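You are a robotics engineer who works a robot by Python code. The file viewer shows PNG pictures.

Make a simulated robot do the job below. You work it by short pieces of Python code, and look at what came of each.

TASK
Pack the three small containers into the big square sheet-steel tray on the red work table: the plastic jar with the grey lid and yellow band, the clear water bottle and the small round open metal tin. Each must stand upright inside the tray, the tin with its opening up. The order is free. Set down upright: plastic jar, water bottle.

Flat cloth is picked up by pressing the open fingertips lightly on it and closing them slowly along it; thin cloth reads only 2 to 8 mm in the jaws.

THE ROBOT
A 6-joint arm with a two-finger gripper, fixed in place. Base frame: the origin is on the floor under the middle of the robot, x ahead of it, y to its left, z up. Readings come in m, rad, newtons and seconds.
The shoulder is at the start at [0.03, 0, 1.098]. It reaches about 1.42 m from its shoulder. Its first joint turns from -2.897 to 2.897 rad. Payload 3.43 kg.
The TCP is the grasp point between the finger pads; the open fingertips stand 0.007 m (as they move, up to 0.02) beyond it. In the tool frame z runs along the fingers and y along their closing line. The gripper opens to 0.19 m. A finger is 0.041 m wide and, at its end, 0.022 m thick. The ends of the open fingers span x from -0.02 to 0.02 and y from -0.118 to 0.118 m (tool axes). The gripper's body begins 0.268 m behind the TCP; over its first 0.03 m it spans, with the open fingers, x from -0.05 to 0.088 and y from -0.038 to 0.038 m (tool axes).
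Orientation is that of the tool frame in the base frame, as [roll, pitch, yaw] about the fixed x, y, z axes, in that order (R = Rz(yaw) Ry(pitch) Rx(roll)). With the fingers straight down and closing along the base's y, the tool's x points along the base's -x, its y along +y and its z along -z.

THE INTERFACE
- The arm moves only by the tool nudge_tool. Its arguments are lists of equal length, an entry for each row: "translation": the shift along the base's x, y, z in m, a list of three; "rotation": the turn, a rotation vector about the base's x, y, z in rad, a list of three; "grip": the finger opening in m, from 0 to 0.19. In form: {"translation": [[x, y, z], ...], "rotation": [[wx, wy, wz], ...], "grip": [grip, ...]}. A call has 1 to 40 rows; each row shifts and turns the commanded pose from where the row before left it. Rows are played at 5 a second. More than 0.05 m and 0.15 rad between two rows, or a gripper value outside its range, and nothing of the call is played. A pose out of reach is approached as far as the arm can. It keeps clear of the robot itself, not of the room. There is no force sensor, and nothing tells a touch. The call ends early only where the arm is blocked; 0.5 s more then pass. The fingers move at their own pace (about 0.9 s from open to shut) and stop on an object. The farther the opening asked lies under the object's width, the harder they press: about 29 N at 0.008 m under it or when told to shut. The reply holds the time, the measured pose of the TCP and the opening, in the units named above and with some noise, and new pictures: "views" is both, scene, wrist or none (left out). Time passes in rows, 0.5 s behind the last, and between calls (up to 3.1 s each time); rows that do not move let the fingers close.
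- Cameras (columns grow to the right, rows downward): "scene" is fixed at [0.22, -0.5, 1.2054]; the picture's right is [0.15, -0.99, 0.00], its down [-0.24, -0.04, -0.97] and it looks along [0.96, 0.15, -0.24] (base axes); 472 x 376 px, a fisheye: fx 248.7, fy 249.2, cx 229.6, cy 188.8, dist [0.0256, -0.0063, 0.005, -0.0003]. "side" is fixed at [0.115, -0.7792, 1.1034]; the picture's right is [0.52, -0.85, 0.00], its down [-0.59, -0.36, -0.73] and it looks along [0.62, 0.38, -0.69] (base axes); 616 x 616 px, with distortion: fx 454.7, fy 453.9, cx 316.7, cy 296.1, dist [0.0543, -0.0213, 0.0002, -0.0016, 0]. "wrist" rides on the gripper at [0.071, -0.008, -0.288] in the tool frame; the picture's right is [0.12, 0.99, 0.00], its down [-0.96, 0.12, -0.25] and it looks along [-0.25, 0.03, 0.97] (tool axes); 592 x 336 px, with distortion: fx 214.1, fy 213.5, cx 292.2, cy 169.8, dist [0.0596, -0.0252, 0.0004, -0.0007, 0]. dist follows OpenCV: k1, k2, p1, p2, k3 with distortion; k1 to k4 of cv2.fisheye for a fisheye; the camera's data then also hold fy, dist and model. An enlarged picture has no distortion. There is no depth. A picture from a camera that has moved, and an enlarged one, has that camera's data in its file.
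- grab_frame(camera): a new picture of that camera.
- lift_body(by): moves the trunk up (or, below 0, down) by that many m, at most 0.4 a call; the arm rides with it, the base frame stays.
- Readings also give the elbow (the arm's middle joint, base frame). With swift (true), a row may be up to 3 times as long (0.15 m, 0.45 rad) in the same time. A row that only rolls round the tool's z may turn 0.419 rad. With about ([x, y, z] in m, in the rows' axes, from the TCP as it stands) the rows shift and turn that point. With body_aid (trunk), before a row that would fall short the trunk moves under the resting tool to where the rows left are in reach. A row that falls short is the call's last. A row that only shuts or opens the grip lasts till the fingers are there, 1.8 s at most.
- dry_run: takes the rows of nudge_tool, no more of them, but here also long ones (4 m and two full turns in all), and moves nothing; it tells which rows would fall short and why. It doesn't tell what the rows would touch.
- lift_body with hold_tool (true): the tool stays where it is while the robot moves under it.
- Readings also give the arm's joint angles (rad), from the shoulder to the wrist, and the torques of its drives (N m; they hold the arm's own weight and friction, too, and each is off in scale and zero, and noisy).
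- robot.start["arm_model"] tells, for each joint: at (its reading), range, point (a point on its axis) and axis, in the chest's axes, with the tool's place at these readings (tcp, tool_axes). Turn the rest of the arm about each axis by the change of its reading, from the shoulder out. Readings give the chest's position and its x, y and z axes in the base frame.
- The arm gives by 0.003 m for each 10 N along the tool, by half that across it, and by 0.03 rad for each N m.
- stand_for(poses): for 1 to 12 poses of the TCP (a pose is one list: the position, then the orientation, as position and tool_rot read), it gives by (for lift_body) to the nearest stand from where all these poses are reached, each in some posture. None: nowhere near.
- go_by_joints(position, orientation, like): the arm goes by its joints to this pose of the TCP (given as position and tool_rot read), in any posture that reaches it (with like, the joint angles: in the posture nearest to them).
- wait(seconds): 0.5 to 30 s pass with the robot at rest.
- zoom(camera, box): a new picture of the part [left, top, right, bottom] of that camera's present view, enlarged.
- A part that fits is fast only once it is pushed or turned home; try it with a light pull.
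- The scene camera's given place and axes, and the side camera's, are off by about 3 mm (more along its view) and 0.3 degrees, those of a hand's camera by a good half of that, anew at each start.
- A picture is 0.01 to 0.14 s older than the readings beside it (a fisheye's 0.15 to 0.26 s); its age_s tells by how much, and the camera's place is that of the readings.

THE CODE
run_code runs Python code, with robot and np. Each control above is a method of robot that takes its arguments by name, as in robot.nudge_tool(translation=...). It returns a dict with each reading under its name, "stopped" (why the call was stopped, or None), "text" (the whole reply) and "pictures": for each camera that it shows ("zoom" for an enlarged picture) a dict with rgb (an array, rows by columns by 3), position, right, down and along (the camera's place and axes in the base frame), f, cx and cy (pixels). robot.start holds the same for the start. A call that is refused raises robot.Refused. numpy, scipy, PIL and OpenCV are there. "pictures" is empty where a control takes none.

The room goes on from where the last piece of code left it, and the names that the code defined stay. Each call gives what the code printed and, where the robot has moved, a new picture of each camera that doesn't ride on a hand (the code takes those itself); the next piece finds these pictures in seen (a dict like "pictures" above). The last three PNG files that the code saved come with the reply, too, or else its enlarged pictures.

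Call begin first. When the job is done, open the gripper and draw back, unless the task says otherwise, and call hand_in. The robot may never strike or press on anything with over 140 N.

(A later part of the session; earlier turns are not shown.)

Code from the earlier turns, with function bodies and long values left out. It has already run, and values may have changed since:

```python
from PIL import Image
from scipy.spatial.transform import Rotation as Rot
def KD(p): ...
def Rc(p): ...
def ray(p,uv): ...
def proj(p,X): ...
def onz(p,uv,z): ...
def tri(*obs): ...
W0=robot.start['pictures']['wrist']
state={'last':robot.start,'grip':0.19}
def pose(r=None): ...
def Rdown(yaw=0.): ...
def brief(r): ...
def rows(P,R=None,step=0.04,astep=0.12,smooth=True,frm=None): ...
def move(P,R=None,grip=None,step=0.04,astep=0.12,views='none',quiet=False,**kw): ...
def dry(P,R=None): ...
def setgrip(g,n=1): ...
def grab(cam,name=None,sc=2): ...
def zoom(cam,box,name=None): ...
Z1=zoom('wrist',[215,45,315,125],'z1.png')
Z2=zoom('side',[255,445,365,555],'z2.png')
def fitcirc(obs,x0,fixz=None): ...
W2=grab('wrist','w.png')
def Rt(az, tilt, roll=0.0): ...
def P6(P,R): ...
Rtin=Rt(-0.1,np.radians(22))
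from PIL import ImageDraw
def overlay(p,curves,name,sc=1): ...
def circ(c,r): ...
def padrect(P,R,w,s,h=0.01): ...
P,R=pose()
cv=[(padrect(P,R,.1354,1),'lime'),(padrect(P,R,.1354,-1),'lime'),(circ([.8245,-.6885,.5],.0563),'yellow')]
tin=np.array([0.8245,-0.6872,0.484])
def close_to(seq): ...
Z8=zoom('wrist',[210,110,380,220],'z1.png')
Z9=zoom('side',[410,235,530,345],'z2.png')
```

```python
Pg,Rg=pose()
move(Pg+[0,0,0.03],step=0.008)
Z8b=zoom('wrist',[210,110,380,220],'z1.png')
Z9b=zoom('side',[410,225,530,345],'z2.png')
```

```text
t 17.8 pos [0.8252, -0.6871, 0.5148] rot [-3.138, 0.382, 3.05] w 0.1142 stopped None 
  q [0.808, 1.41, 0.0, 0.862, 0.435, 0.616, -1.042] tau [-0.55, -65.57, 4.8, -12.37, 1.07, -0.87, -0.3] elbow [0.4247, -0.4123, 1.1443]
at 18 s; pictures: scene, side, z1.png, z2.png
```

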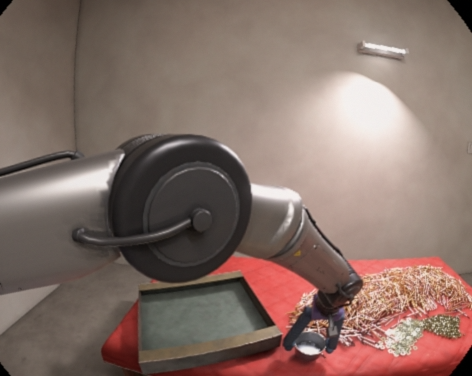

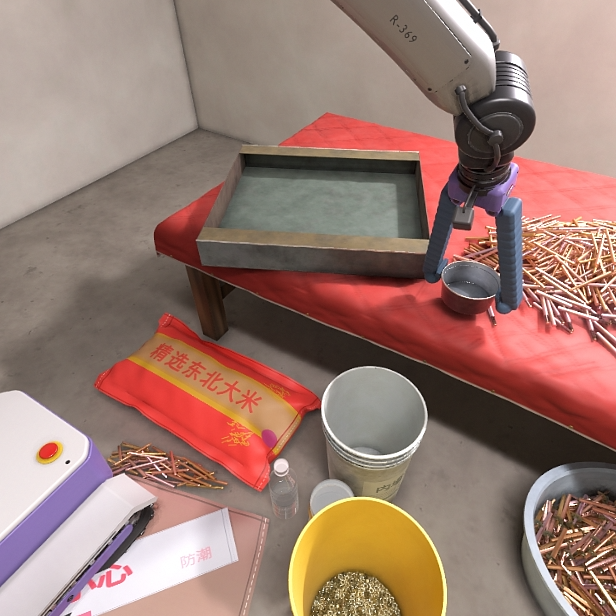

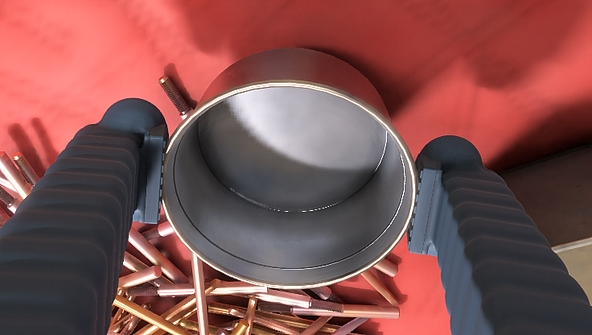

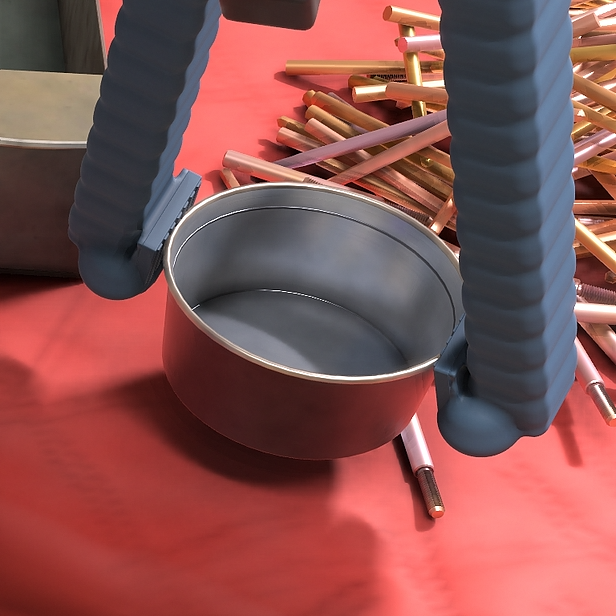

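```python
NL=np.array([0.657,-0.144]);U=np.array([0.436,-0.9]);V=np.array([0.9,0.436])
def tr(u,v,z): return np.r_[NL+u*U+v*V,z]
move([Pg[0],Pg[1],0.61],step=0.015)
Rp=Rot.from_euler('z',-0.2)*Rg
dry(tr(.375,.25,.61),Rp)
move(tr(.375,.25,.61),Rp,step=0.025)
move(tr(.375,.25,.52),Rp,step=0.015)
W4=grab('wrist','w.png')
Z9=zoom('side',[310,120,450,260],'z2.png')
```

```text
t 20.1 pos [0.8261, -0.6849, 0.6096] rot [3.14, 0.382, 3.048] w 0.1142 stopped None 
  q [0.81, 1.274, 0.0, 0.951, 0.414, 0.663, -1.012] tau [-0.92, -65.14, 5.27, -12.47, 1.11, -1.0, -0.21] elbow [0.415, -0.4022, 1.2225]
every row is in reach
t 24.4 pos [1.0447, -0.3744, 0.6091] rot [-3.138, 0.393, 2.856] w 0.1142 stopped None 
  q [0.365, 1.265, 0.0, 0.976, 0.056, 0.51, -0.12] tau [-1.0, -63.08, 4.99, -13.14, 0.62, -1.35, -0.14] elbow [0.5505, -0.2, 1.2253]
t 26.4 pos [1.0447, -0.3723, 0.5199] rot [-3.128, 0.387, 2.851] w 0.1142 stopped None 
  q [0.356, 1.393, 0.0, 0.89, 0.03, 0.469, -0.086] tau [-0.09, -65.89, 4.71, -13.06, 0.66, -1.17, -0.18] elbow [0.5635, -0.1982, 1.1566]
at 26 s; pictures: scene, side, w.png, z2.png
```

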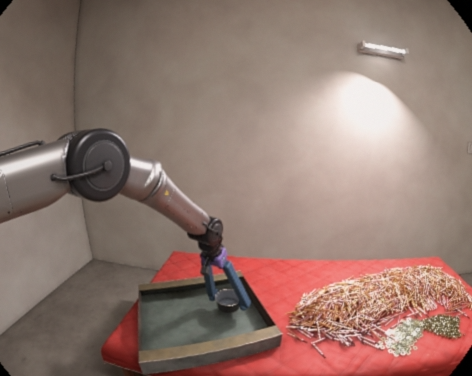

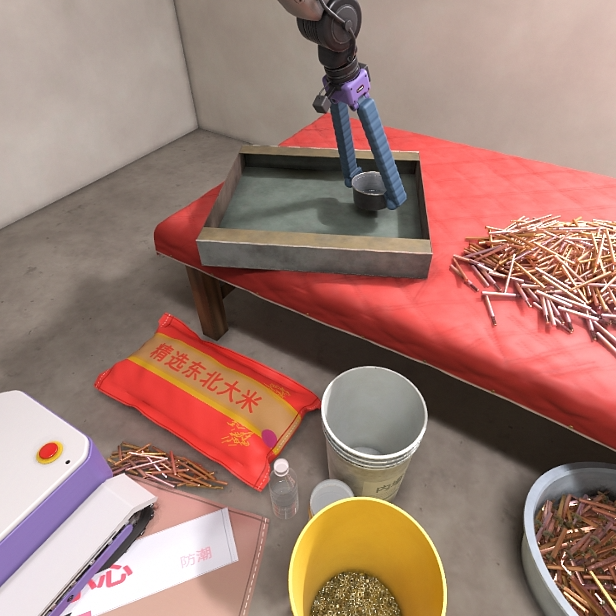

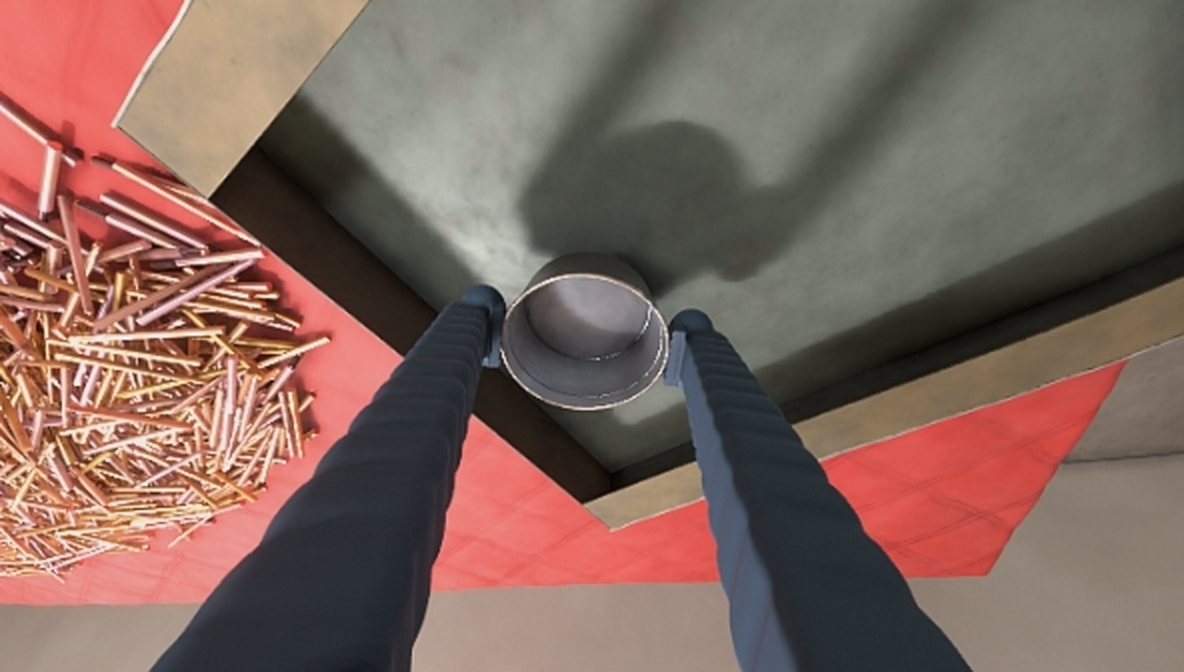

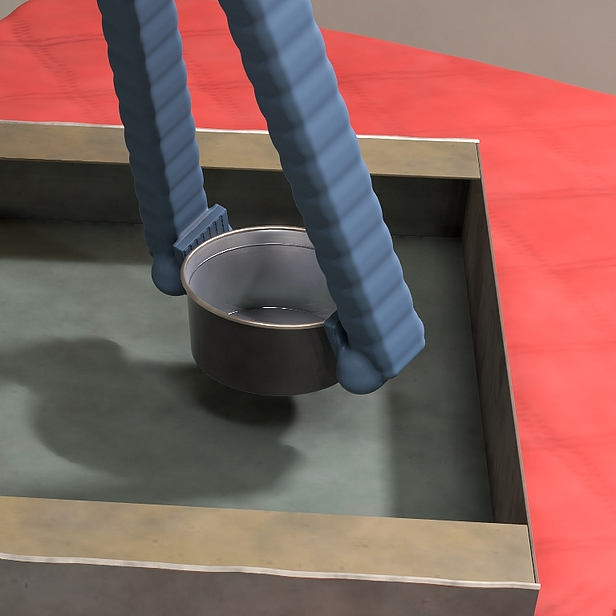

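```python
def nudge(d,w=(0,0,0),n=1):
    r=robot.nudge_tool(translation=[list(np.array(d,float)/n)]*n,rotation=[list(np.array(w,float)/n)]*n,grip=[state['grip']]*n,views='none'); state['last']=r
    print(r['position'],r['tool_rot'],r['width'],'tau',r['joint torques'],r['stopped']); return r
move(tr(.375,.25,.495),Rp,step=0.008)
for i in range(4):
    r=nudge([0,0,-0.002])
Z8c=zoom('wrist',[210,110,380,220],'z1.png')
Z9=zoom('side',[330,150,430,250],'z2.png')
```

```text
t 28.1 pos [1.0431, -0.3715, 0.4936] rot [-3.137, 0.379, 2.847] w 0.1142 stopped None 
  q [0.36, 1.436, 0.0, 0.846, 0.045, 0.48, -0.099] tau [-0.35, -64.62, 4.43, -12.47, 0.52, -1.27, -0.32] elbow [0.5637, -0.2006, 1.1313]
[1.0435, -0.3718, 0.4939] [-3.137, 0.379, 2.847] 0.1142 tau [-0.08, -66.02, 4.95, -13.53, 0.67, -1.16, -0.29] None
[1.044, -0.3717, 0.4915] [-3.137, 0.379, 2.847] 0.1142 tau [0.72, -65.84, 4.71, -12.17, 0.35, -1.21, -0.15] None
[1.0431, -0.3715, 0.4884] [-3.137, 0.379, 2.847] 0.1142 tau [-0.9, -66.58, 4.81, -12.51, 0.66, -1.13, -0.46] None
[1.0453, -0.371, 0.4873] [-3.137, 0.379, 2.847] 0.1142 tau [-0.41, -67.16, 5.03, -12.49, 0.53, -1.17, -0.24] None
at 30 s; pictures: scene, side, z1.png, z2.png
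```

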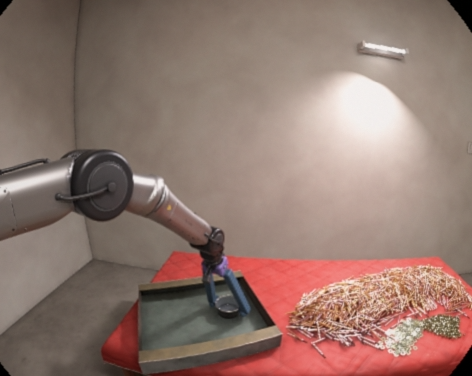

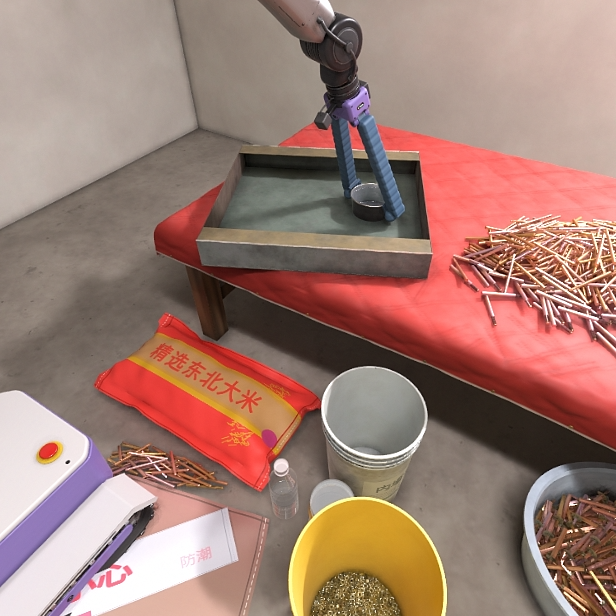

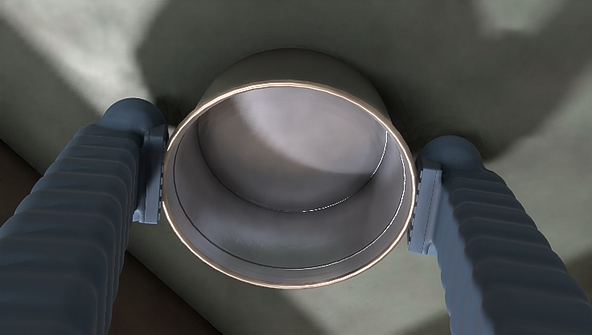

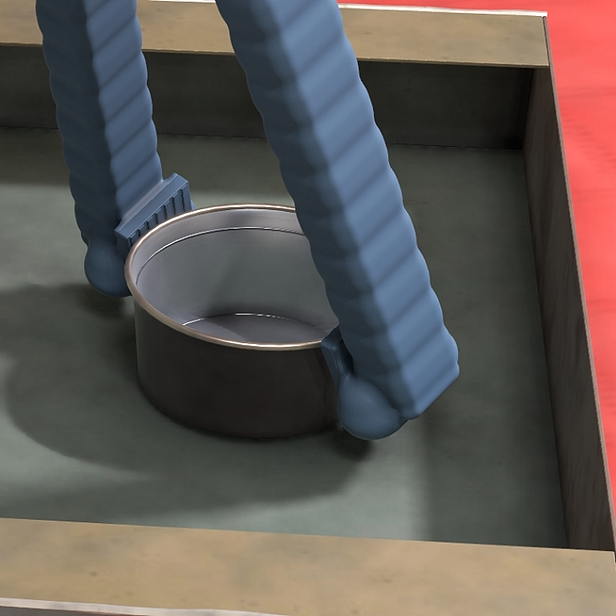

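```python
for i in range(3):
    r=nudge([0,0,-0.0015])
    if r['joint torques'][1]>-62 or r['joint torques'][5]>-0.8: break
Z8c=zoom('wrist',[210,110,380,220],'z1.png')
Z9=zoom('side',[330,150,430,250],'z2.png')
```

```text
[1.0451, -0.3712, 0.4868] [-3.138, 0.38, 2.846] 0.1142 tau [-0.97, -62.75, 4.19, -11.48, 0.55, -0.59, -0.2] None
at 31 s; pictures: scene, side, z1.png, z2.png
```

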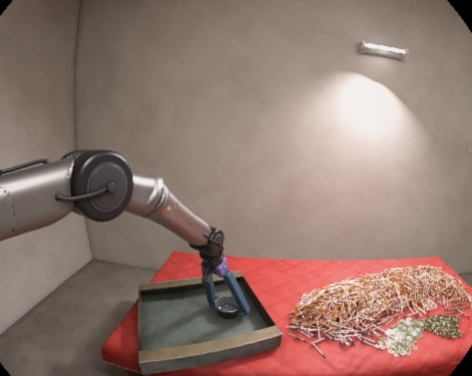

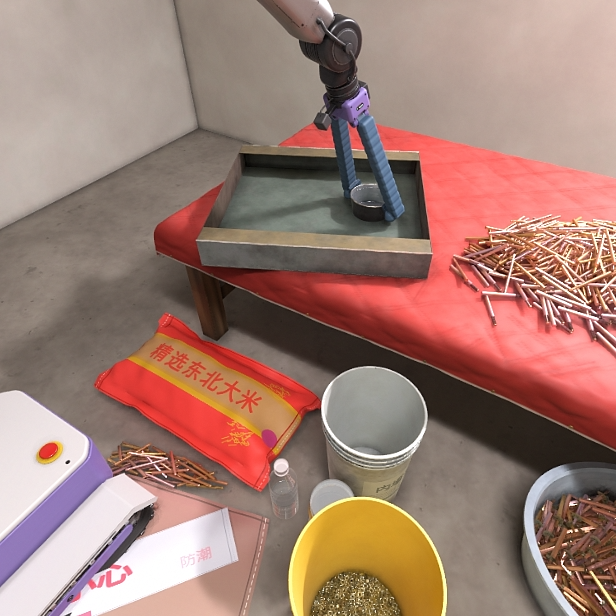

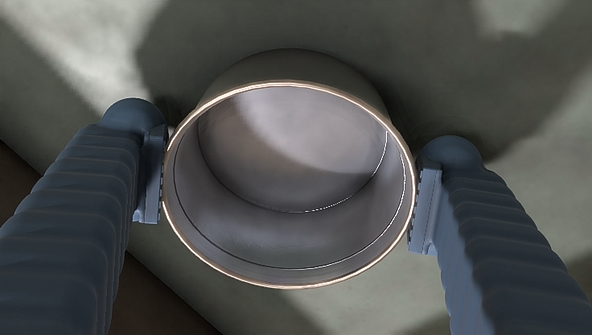

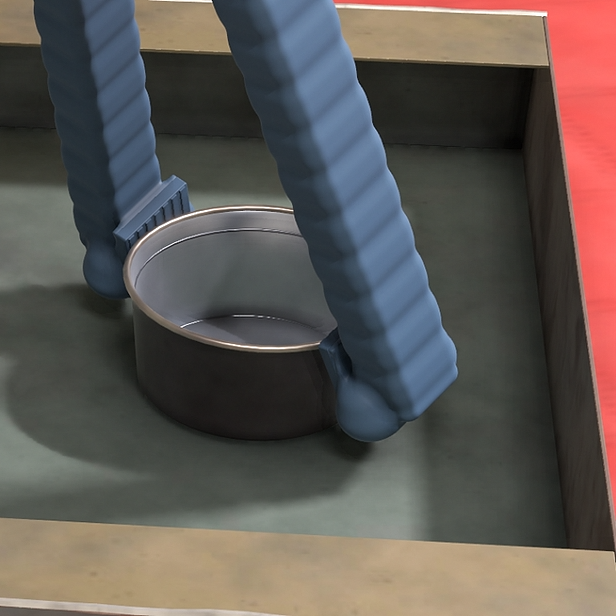

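```python
close_to([0.11,0.116,0.122,0.13,0.14,0.14])
P,R=pose()
move(P+[0,0,0.07],step=0.015)
move([0.93,-0.38,0.70],Rt(-0.3,np.radians(10)),step=0.035)
W5=grab('wrist','w.png')
Z9=zoom('side',[330,150,430,250],'z2.png')
```

```text
t 32.9 pos [1.0439, -0.3714, 0.4857] rot [-3.139, 0.376, 2.853] w 0.1403 stopped None 
  q [0.361, 1.456, 0.0, 0.824, 0.052, 0.487, -0.113] tau [-0.26, -65.5, 5.68, -12.55, 0.77, -1.13, -0.36] elbow [0.5632, -0.2035, 1.1183]
t 34.9 pos [1.0442, -0.3711, 0.5563] rot [-3.139, 0.376, 2.853] w 0.1403 stopped None 
  q [0.361, 1.346, 0.0, 0.908, 0.051, 0.513, -0.112] tau [-1.11, -64.09, 4.7, -12.18, 0.66, -1.26, -0.17] elbow [0.5583, -0.2013, 1.1787]
t 37.2 pos [0.9298, -0.3805, 0.6997] rot [3.142, 0.175, 2.839] w 0.1403 stopped None 
  q [0.408, 1.091, 0.0, 1.094, 0.026, 0.782, -0.124] tau [-0.26, -60.21, 4.59, -13.0, 0.58, -0.79, -0.27] elbow [0.5125, -0.2055, 1.3193]
at 37 s; pictures: scene, side, w.png, z2.png
```

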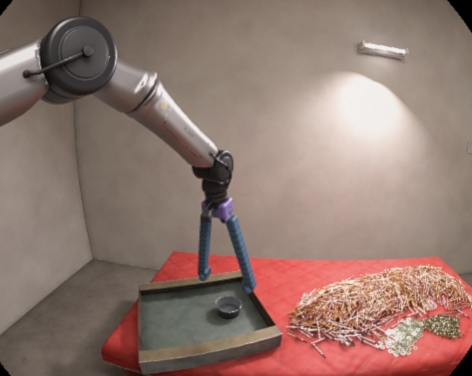

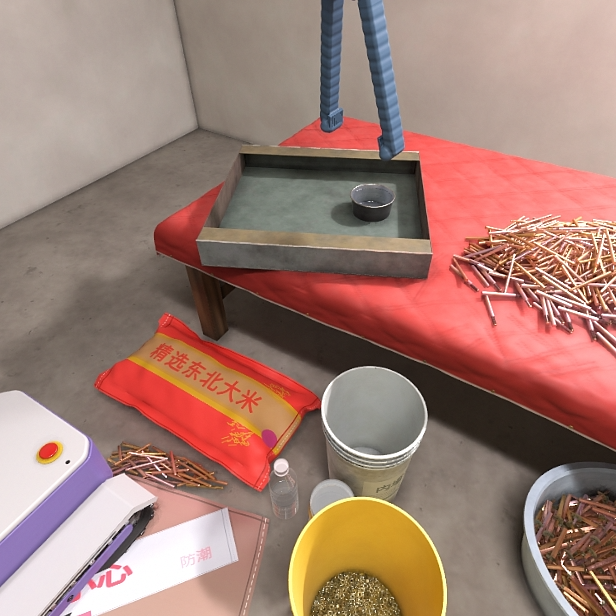

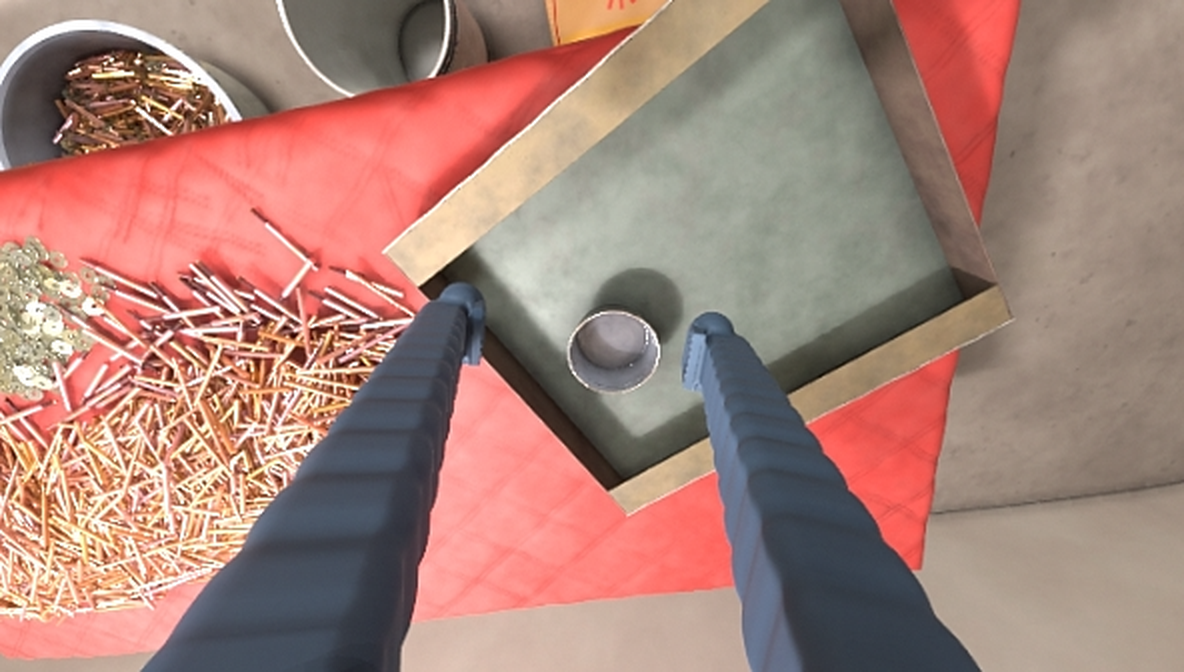

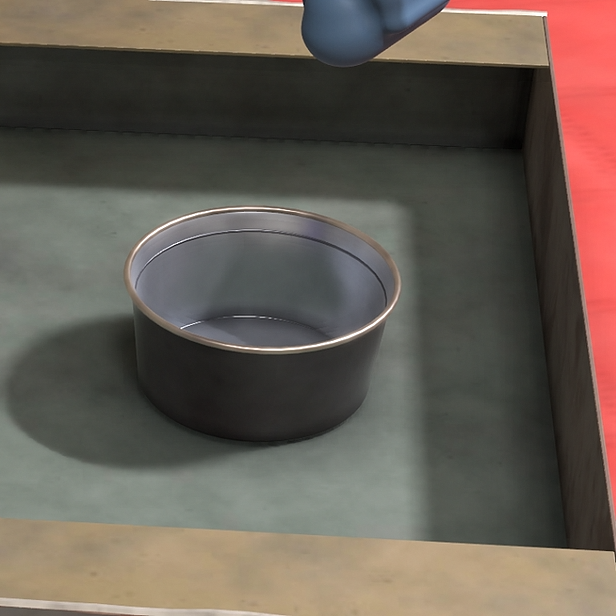

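```python
Rb=Rdown(-1.2)
dry([0.456,-0.48,0.64],Rb)
move([0.456,-0.48,0.64],Rb,grip=0.10)
W6=grab('wrist','w0.png')
Z11=zoom('wrist',[170,70,400,230],'z1.png')
dry([0.456,-0.48,0.12],Rb)
move([0.456,-0.48,0.37],Rb)
W7=grab('wrist','w.png')
```

```text
every row is in reach
t 40.7 pos [0.4593, -0.4804, 0.6394] rot [3.14, 0.002, 1.941] w 0.1004 stopped None 
  q [0.841, 0.84, 0.0, 1.957, 0.002, 0.344, 0.358] tau [-0.85, -47.66, 5.13, -5.67, 0.83, -0.58, -0.19] elbow [0.3318, -0.341, 1.4463]
every row is in reach
t 43.1 pos [0.4537, -0.4797, 0.3686] rot [-3.138, -0.003, 1.941] w 0.1004 stopped None 
  q [0.845, 1.295, 0.0, 1.768, -0.037, 0.082, 0.393] tau [0.1, -54.54, 5.23, -2.78, 0.61, -0.65, -0.45] elbow [0.403, -0.4198, 1.2116]
at 43 s; pictures: scene, side, w0.png, z1.png, w.png
```

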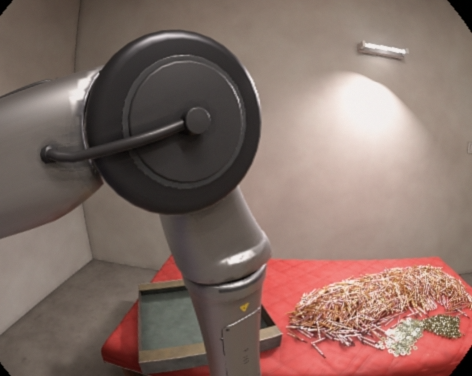

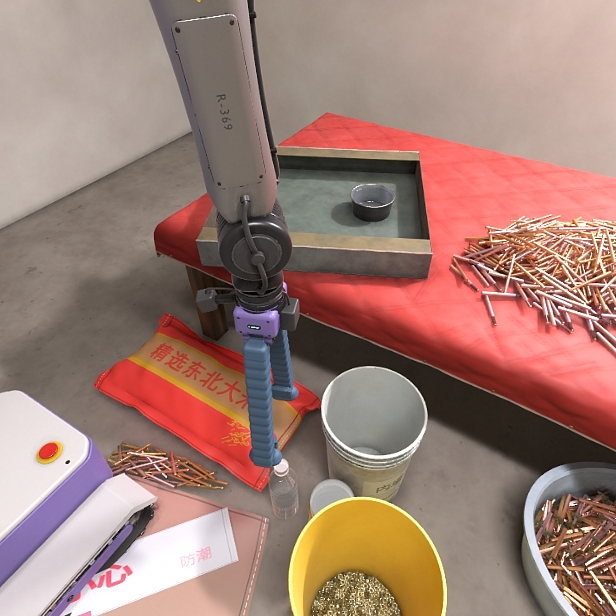

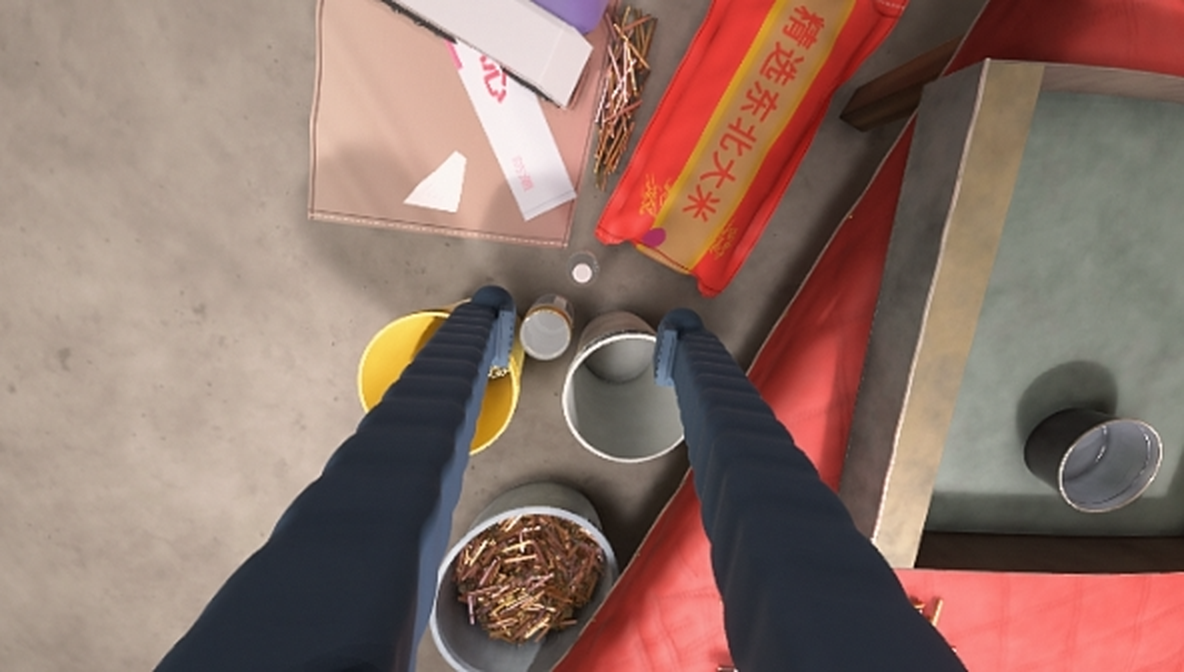

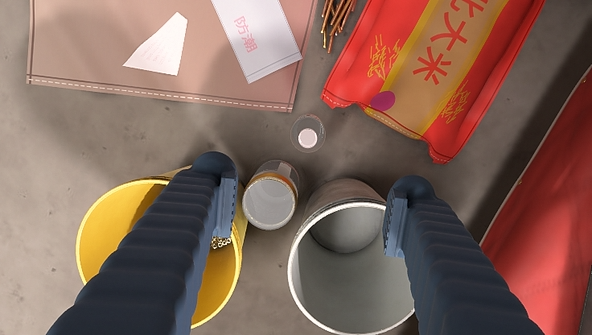

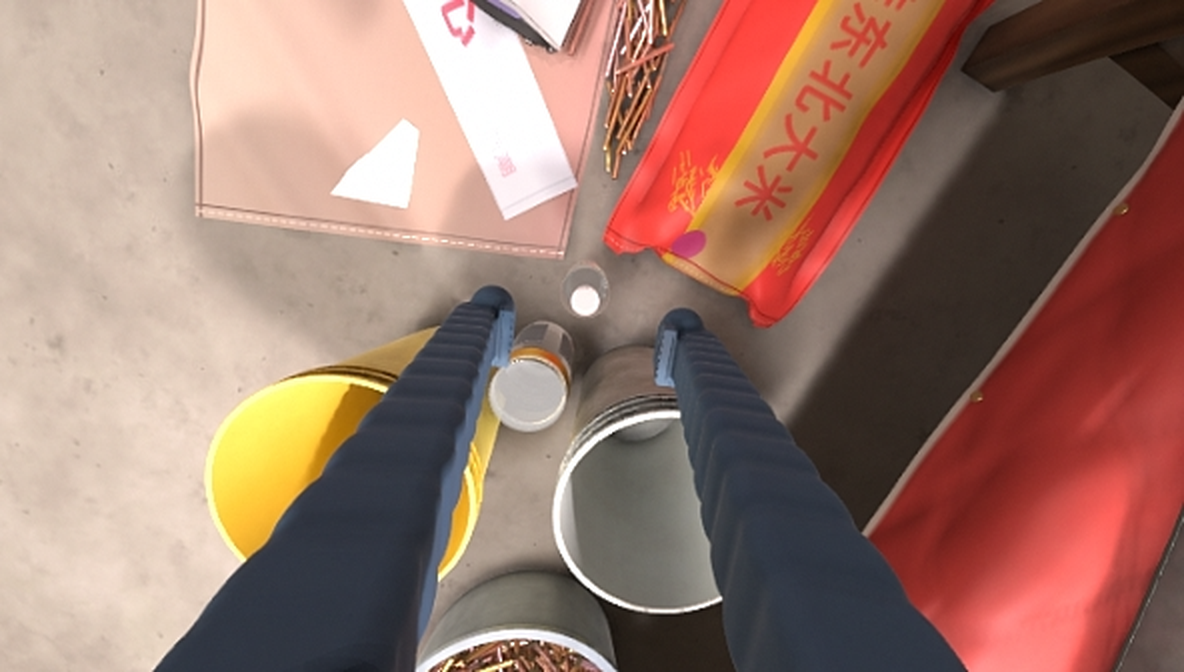

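```python
Z12=zoom('wrist',[220,115,360,235],'z0.png')
move([0.456,-0.48,0.26],Rb,step=0.025)
Z13=zoom('wrist',[235,120,355,200],'z1.png')
Z14=zoom('side',[240,430,340,530],'z2.png')
```

```text
t 45.1 pos [0.4548, -0.4803, 0.2613] rot [-3.14, 0.0, 1.94] w 0.1004 stopped None 
  q [0.848, 1.482, 0.0, 1.602, 0.017, 0.059, 0.337] tau [-0.56, -53.56, 4.99, -2.32, 0.5, -0.45, 0.01] elbow [0.4065, -0.431, 1.1029]
at 45 s; pictures: scene, side, z0.png, z1.png, z2.png
```

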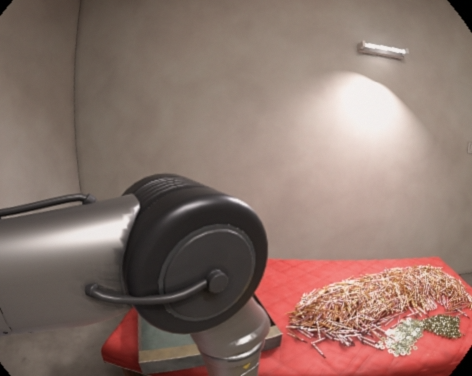

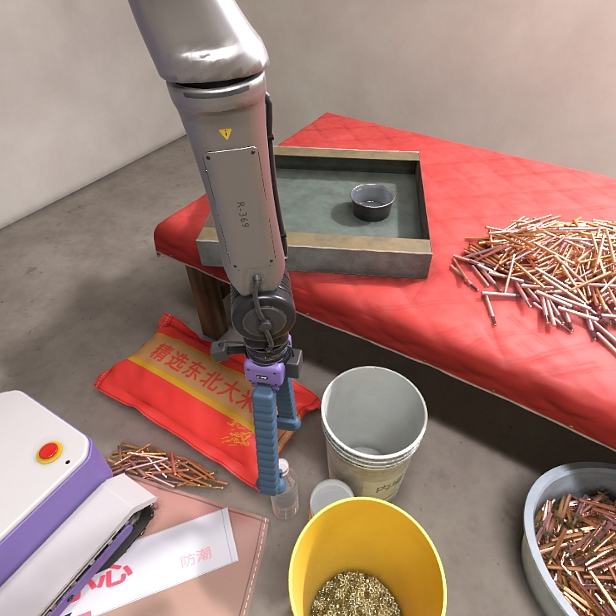

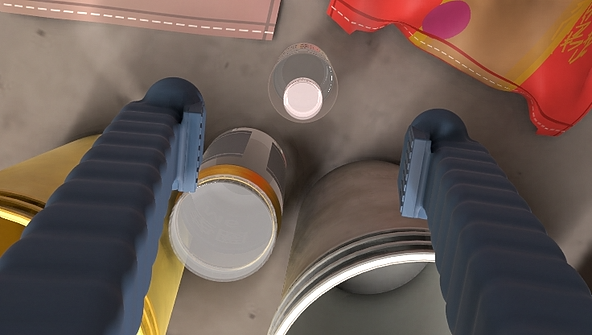

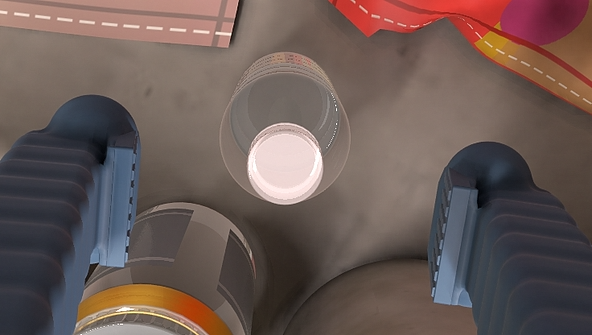

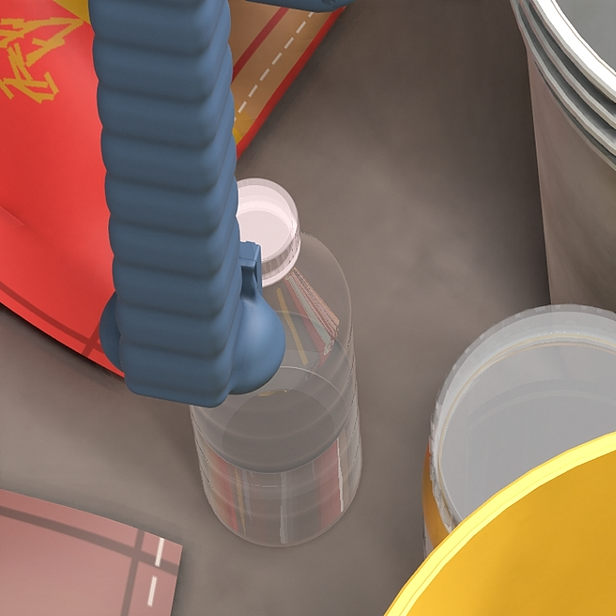

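```python
print(tri((Z13,(285,168)),(Z12,(303,100)),(Z1,(396,199)),(Z2,(146,118))))
print(tri((Z13,(285,168)),(Z12,(303,100)),(Z1,(396,199)),(W0,(118.5,28)),(W2,(357,33))))
print(fitcirc([(Z13,[(219,143),(351,145),(240,92),(330,92),(235,184),(336,182)])],[.45,-.48,.15,.03],.15))
print(fitcirc([(Z13,[(248,168),(322,168),(285,205),(285,132)])],[.45,-.48,.2,.03],.2))
b=tri((Z2,(146,118)),(Z13,(285,168)))[0]; print(b)
c=onz(Z2,(146,118),0.2)
overlay(Z2,[(circ([c[0],c[1],z],0.031),col) for z,col in [(0,'lime'),(0.08,'cyan'),(0.12,'yellow'),(0.15,'red')]],'z1.png',1.5)
overlay(Z13,[(circ([b[0],b[1],z],0.031),col) for z,col in [(0,'lime'),(0.08,'cyan'),(0.12,'yellow'),(0.15,'red')]],'z2.png',2)
```

```text
(array([ 0.4564, -0.4815,  0.2004]), [array([ 1.2, -0.1]), array([0.4, 0.5]), array([-2.5,  0.8]), array([-7. ,  1.2])])
(array([ 0.4555, -0.4819,  0.1946]), [array([-1.3, -3.2]), array([-0.9, -0.8]), array([-2.7,  0.3]), array([-0.3, -0.1]), array([0.5, 0.7])])
(array([ 0.4552, -0.4802,  0.1421,  0.0299]), np.float64(0.00016833095051006428))
(array([ 0.4563, -0.4821, -0.4881,  0.0147]), np.float64(4.7997938925245856e-05))
[ 0.4573 -0.4826  0.1995]
at 45 s; pictures: z1.png, z2.png
```

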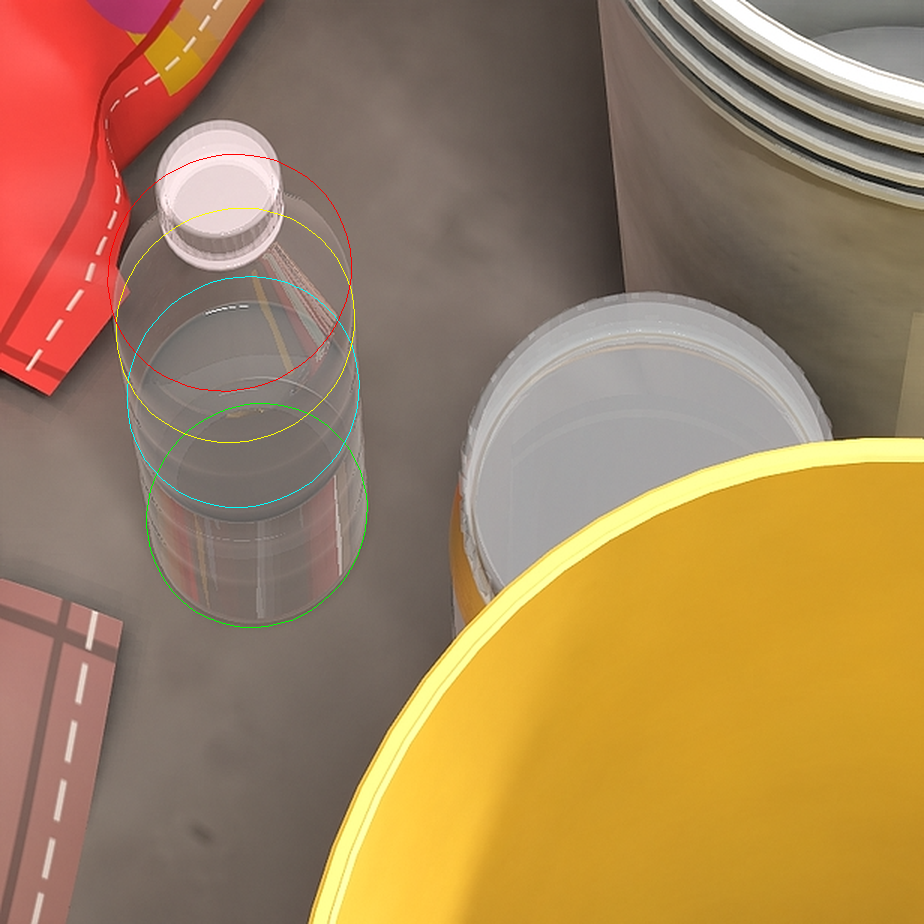

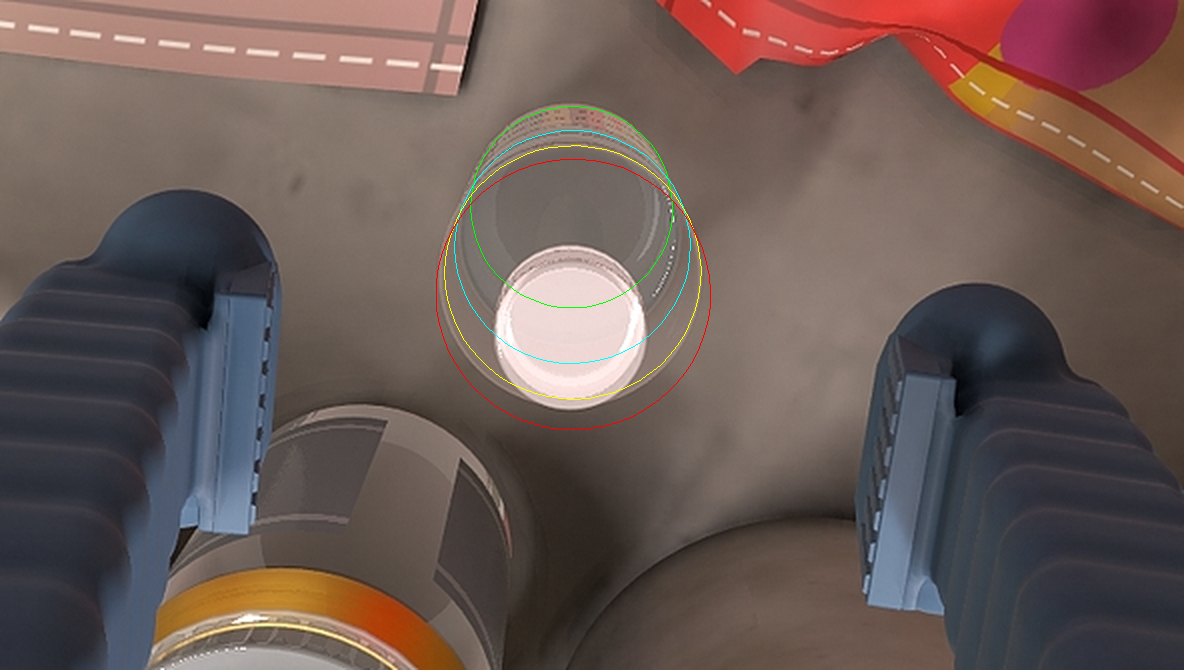

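```python
bot=np.array([0.456,-0.4815,0.11])
move(bot+[0,0,0.07],Rb,step=0.02,grip=0.094)
move(bot,Rb,step=0.015)
Z13=zoom('wrist',[235,130,355,210],'z1.png')
Z14=zoom('side',[240,440,340,540],'z2.png')
```

```text
t 47.0 pos [0.4558, -0.48, 0.1798] rot [-3.139, -0.002, 1.94] w 0.0946 stopped None 
  q [0.846, 1.625, 0.0, 1.443, 0.009, 0.077, 0.347] tau [0.14, -54.71, 5.25, -2.92, 0.81, -0.56, -0.25] elbow [0.4083, -0.4229, 1.0225]
t 49.1 pos [0.4558, -0.4839, 0.1104] rot [3.133, -0.001, 1.949] w 0.0946 stopped None 
  q [0.855, 1.754, 0.0, 1.278, 0.07, 0.11, 0.269] tau [-0.83, -53.34, 5.54, -2.85, 0.64, -0.46, -0.21] elbow [0.3907, -0.4163, 0.9516]
at 49 s; pictures: scene, side, z1.png, z2.png
```

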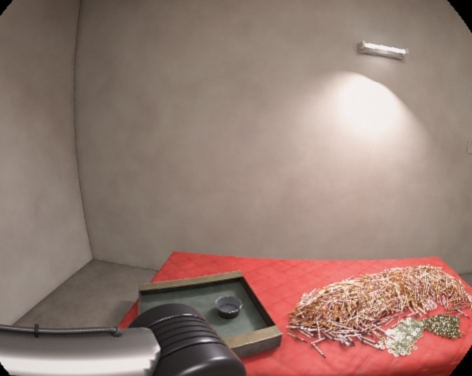

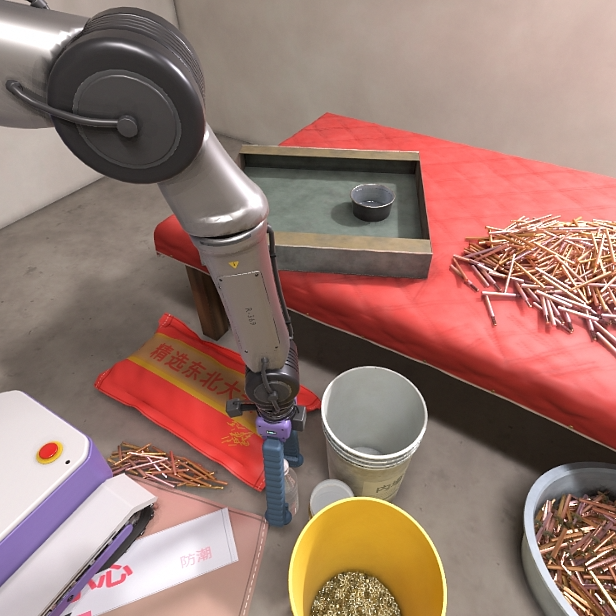

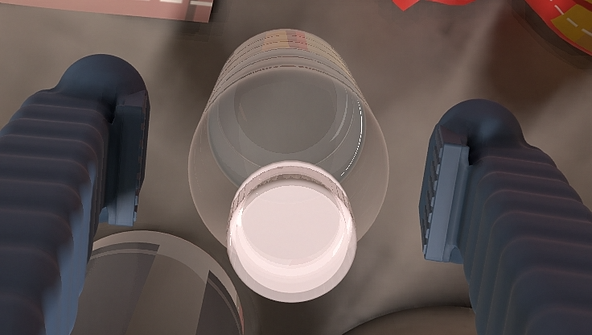

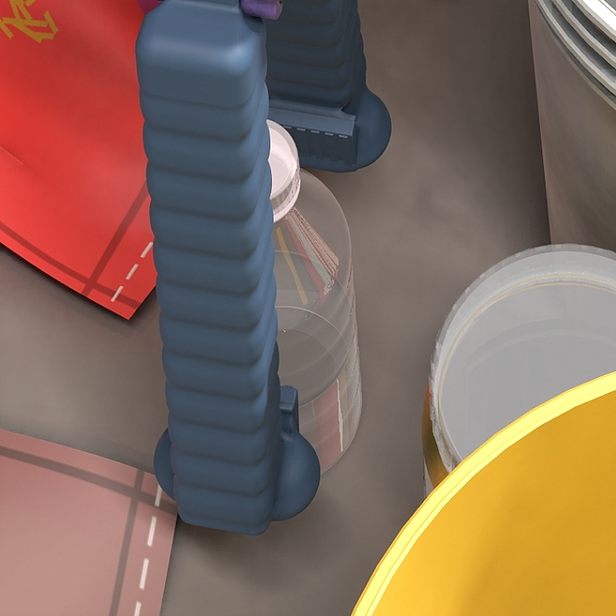

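```python
move(bot,Rb,step=0.015)
close_to([0.084,0.075,0.069,0.065,0.061,0.057,0.057])
Z13=zoom('wrist',[235,130,355,210],'z1.png')
Z14=zoom('side',[240,440,340,540],'z2.png')
```

```text
t 49.6 pos [0.4568, -0.4821, 0.1084] rot [-3.136, 0.004, 1.94] w 0.0946 stopped None 
  q [0.843, 1.754, 0.0, 1.283, -0.051, 0.101, 0.408] tau [0.47, -53.07, 4.36, -3.74, 0.74, -0.37, -0.37] elbow [0.3944, -0.4106, 0.948]
t 52.1 pos [0.4558, -0.4818, 0.1104] rot [-3.14, 0.004, 1.941] w 0.0605 stopped None 
  q [0.845, 1.754, 0.0, 1.283, -0.026, 0.101, 0.382] tau [-0.62, -52.57, 5.38, -3.31, 0.21, -0.76, 0.02] elbow [0.3969, -0.4105, 0.95]
at 52 s; pictures: scene, side, z1.png, z2.png
```

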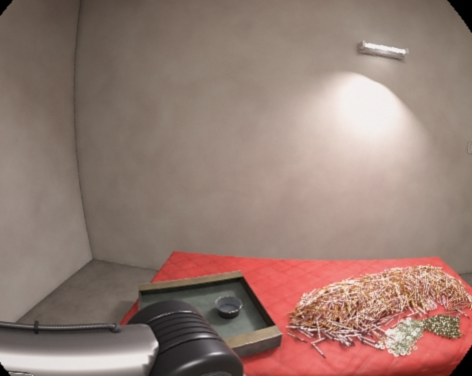

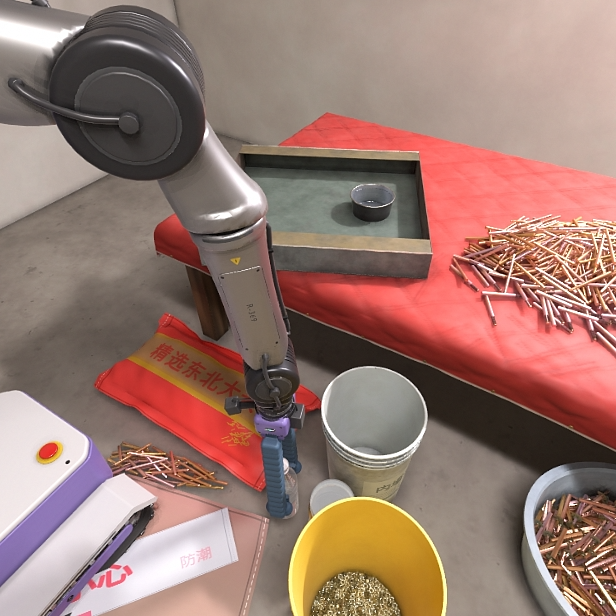

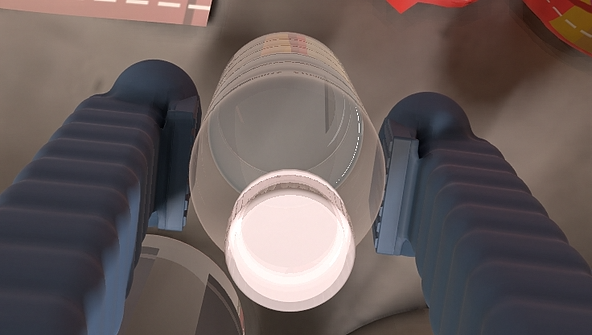

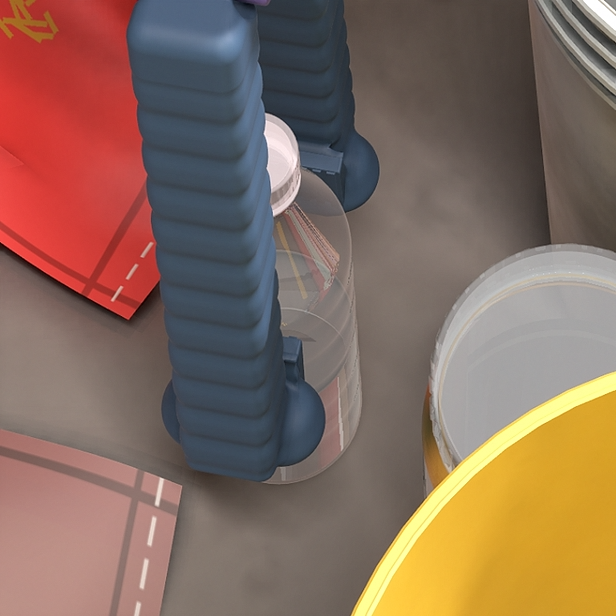

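```python
Pb,Rbg=pose()
move(bot+[0,0,0.04],Rb,step=0.01)
Z13b=zoom('wrist',[235,130,355,210],'z1.png')
Z14=zoom('side',[240,430,340,530],'z2.png')
```

```text
t 53.8 pos [0.4567, -0.4781, 0.1497] rot [3.141, -0.002, 1.941] w 0.0605 stopped None 
  q [0.845, 1.681, 0.0, 1.377, 0.007, 0.086, 0.351] tau [0.35, -54.97, 4.64, -3.25, 0.58, -0.34, -0.31] elbow [0.402, -0.4193, 0.9923]
at 54 s; pictures: scene, side, z1.png, z2.png
```

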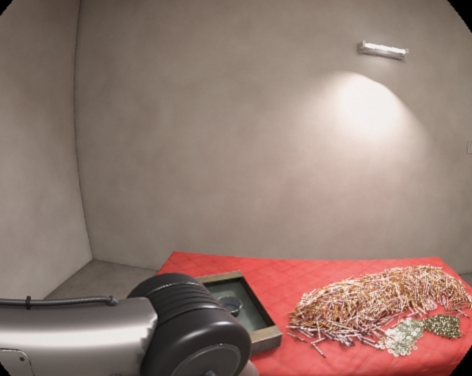

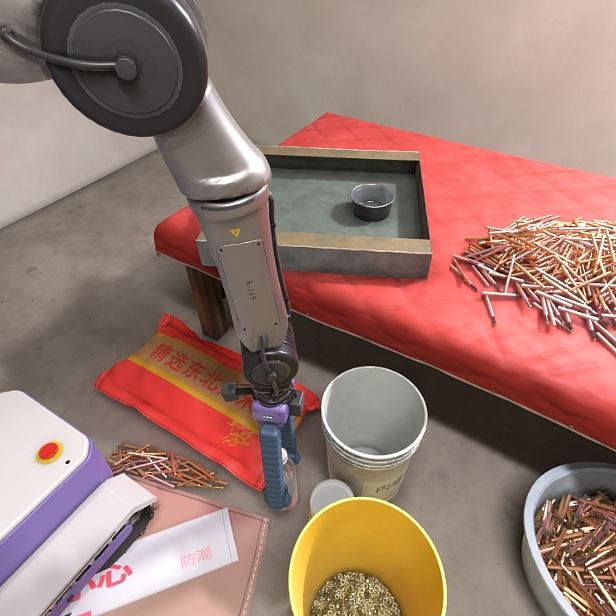

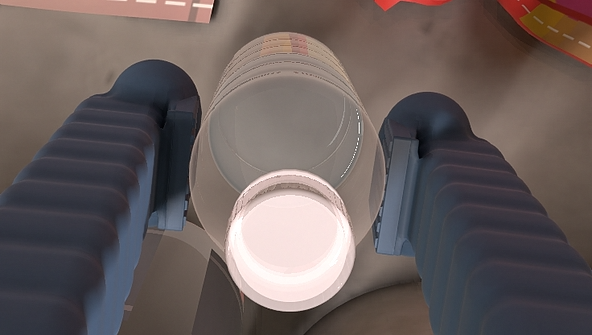

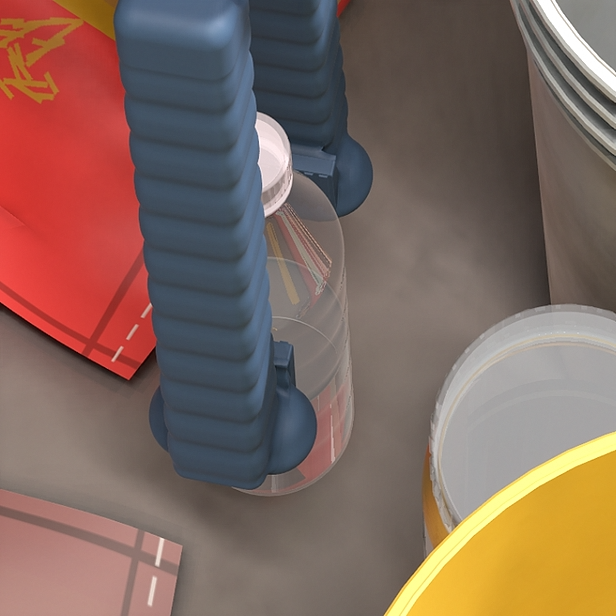

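```python
move([0.456,-0.47,0.70],Rb,step=0.03)
Rb2=Rdown(-0.4)
dry(tr(.105,.24,.70),Rb2)
move(tr(.105,.24,.70),Rb2,step=0.028)
move(tr(.105,.24,.60),Rb2,step=0.018)
Z13c=zoom('wrist',[235,130,355,210],'z1.png')
Z14=zoom('side',[215,110,345,240],'z2.png')
W8=grab('wrist','w.png')
```

```text
t 58.7 pos [0.4563, -0.473, 0.6996] rot [-3.14, -0.004, 1.941] w 0.0605 stopped None 
  q [0.836, 0.74, 0.0, 1.974, 0.002, 0.431, 0.363] tau [-0.02, -46.52, 4.96, -7.96, 0.72, -0.47, -0.29] elbow [0.3121, -0.3086, 1.494]
every row is in reach
t 63.9 pos [0.9214, -0.133, 0.6976] rot [-3.141, 0.003, 2.741] w 0.0605 stopped None 
  q [0.148, 1.073, 0.0, 1.122, 0.0, 0.941, 0.255] tau [0.98, -61.86, 4.84, -13.43, 0.61, -0.4, -0.46] elbow [0.5463, -0.0781, 1.3316]
t 66.0 pos [0.916, -0.1332, 0.6002] rot [-3.141, 0.005, 2.74] w 0.0605 stopped None 
  q [0.15, 1.182, 0.0, 1.122, 0.0, 0.833, 0.253] tau [-1.11, -63.62, 5.07, -12.35, 0.59, -0.5, -0.19] elbow [0.5683, -0.0805, 1.2753]
at 66 s; pictures: scene, side, z1.png, z2.png, w.png
```

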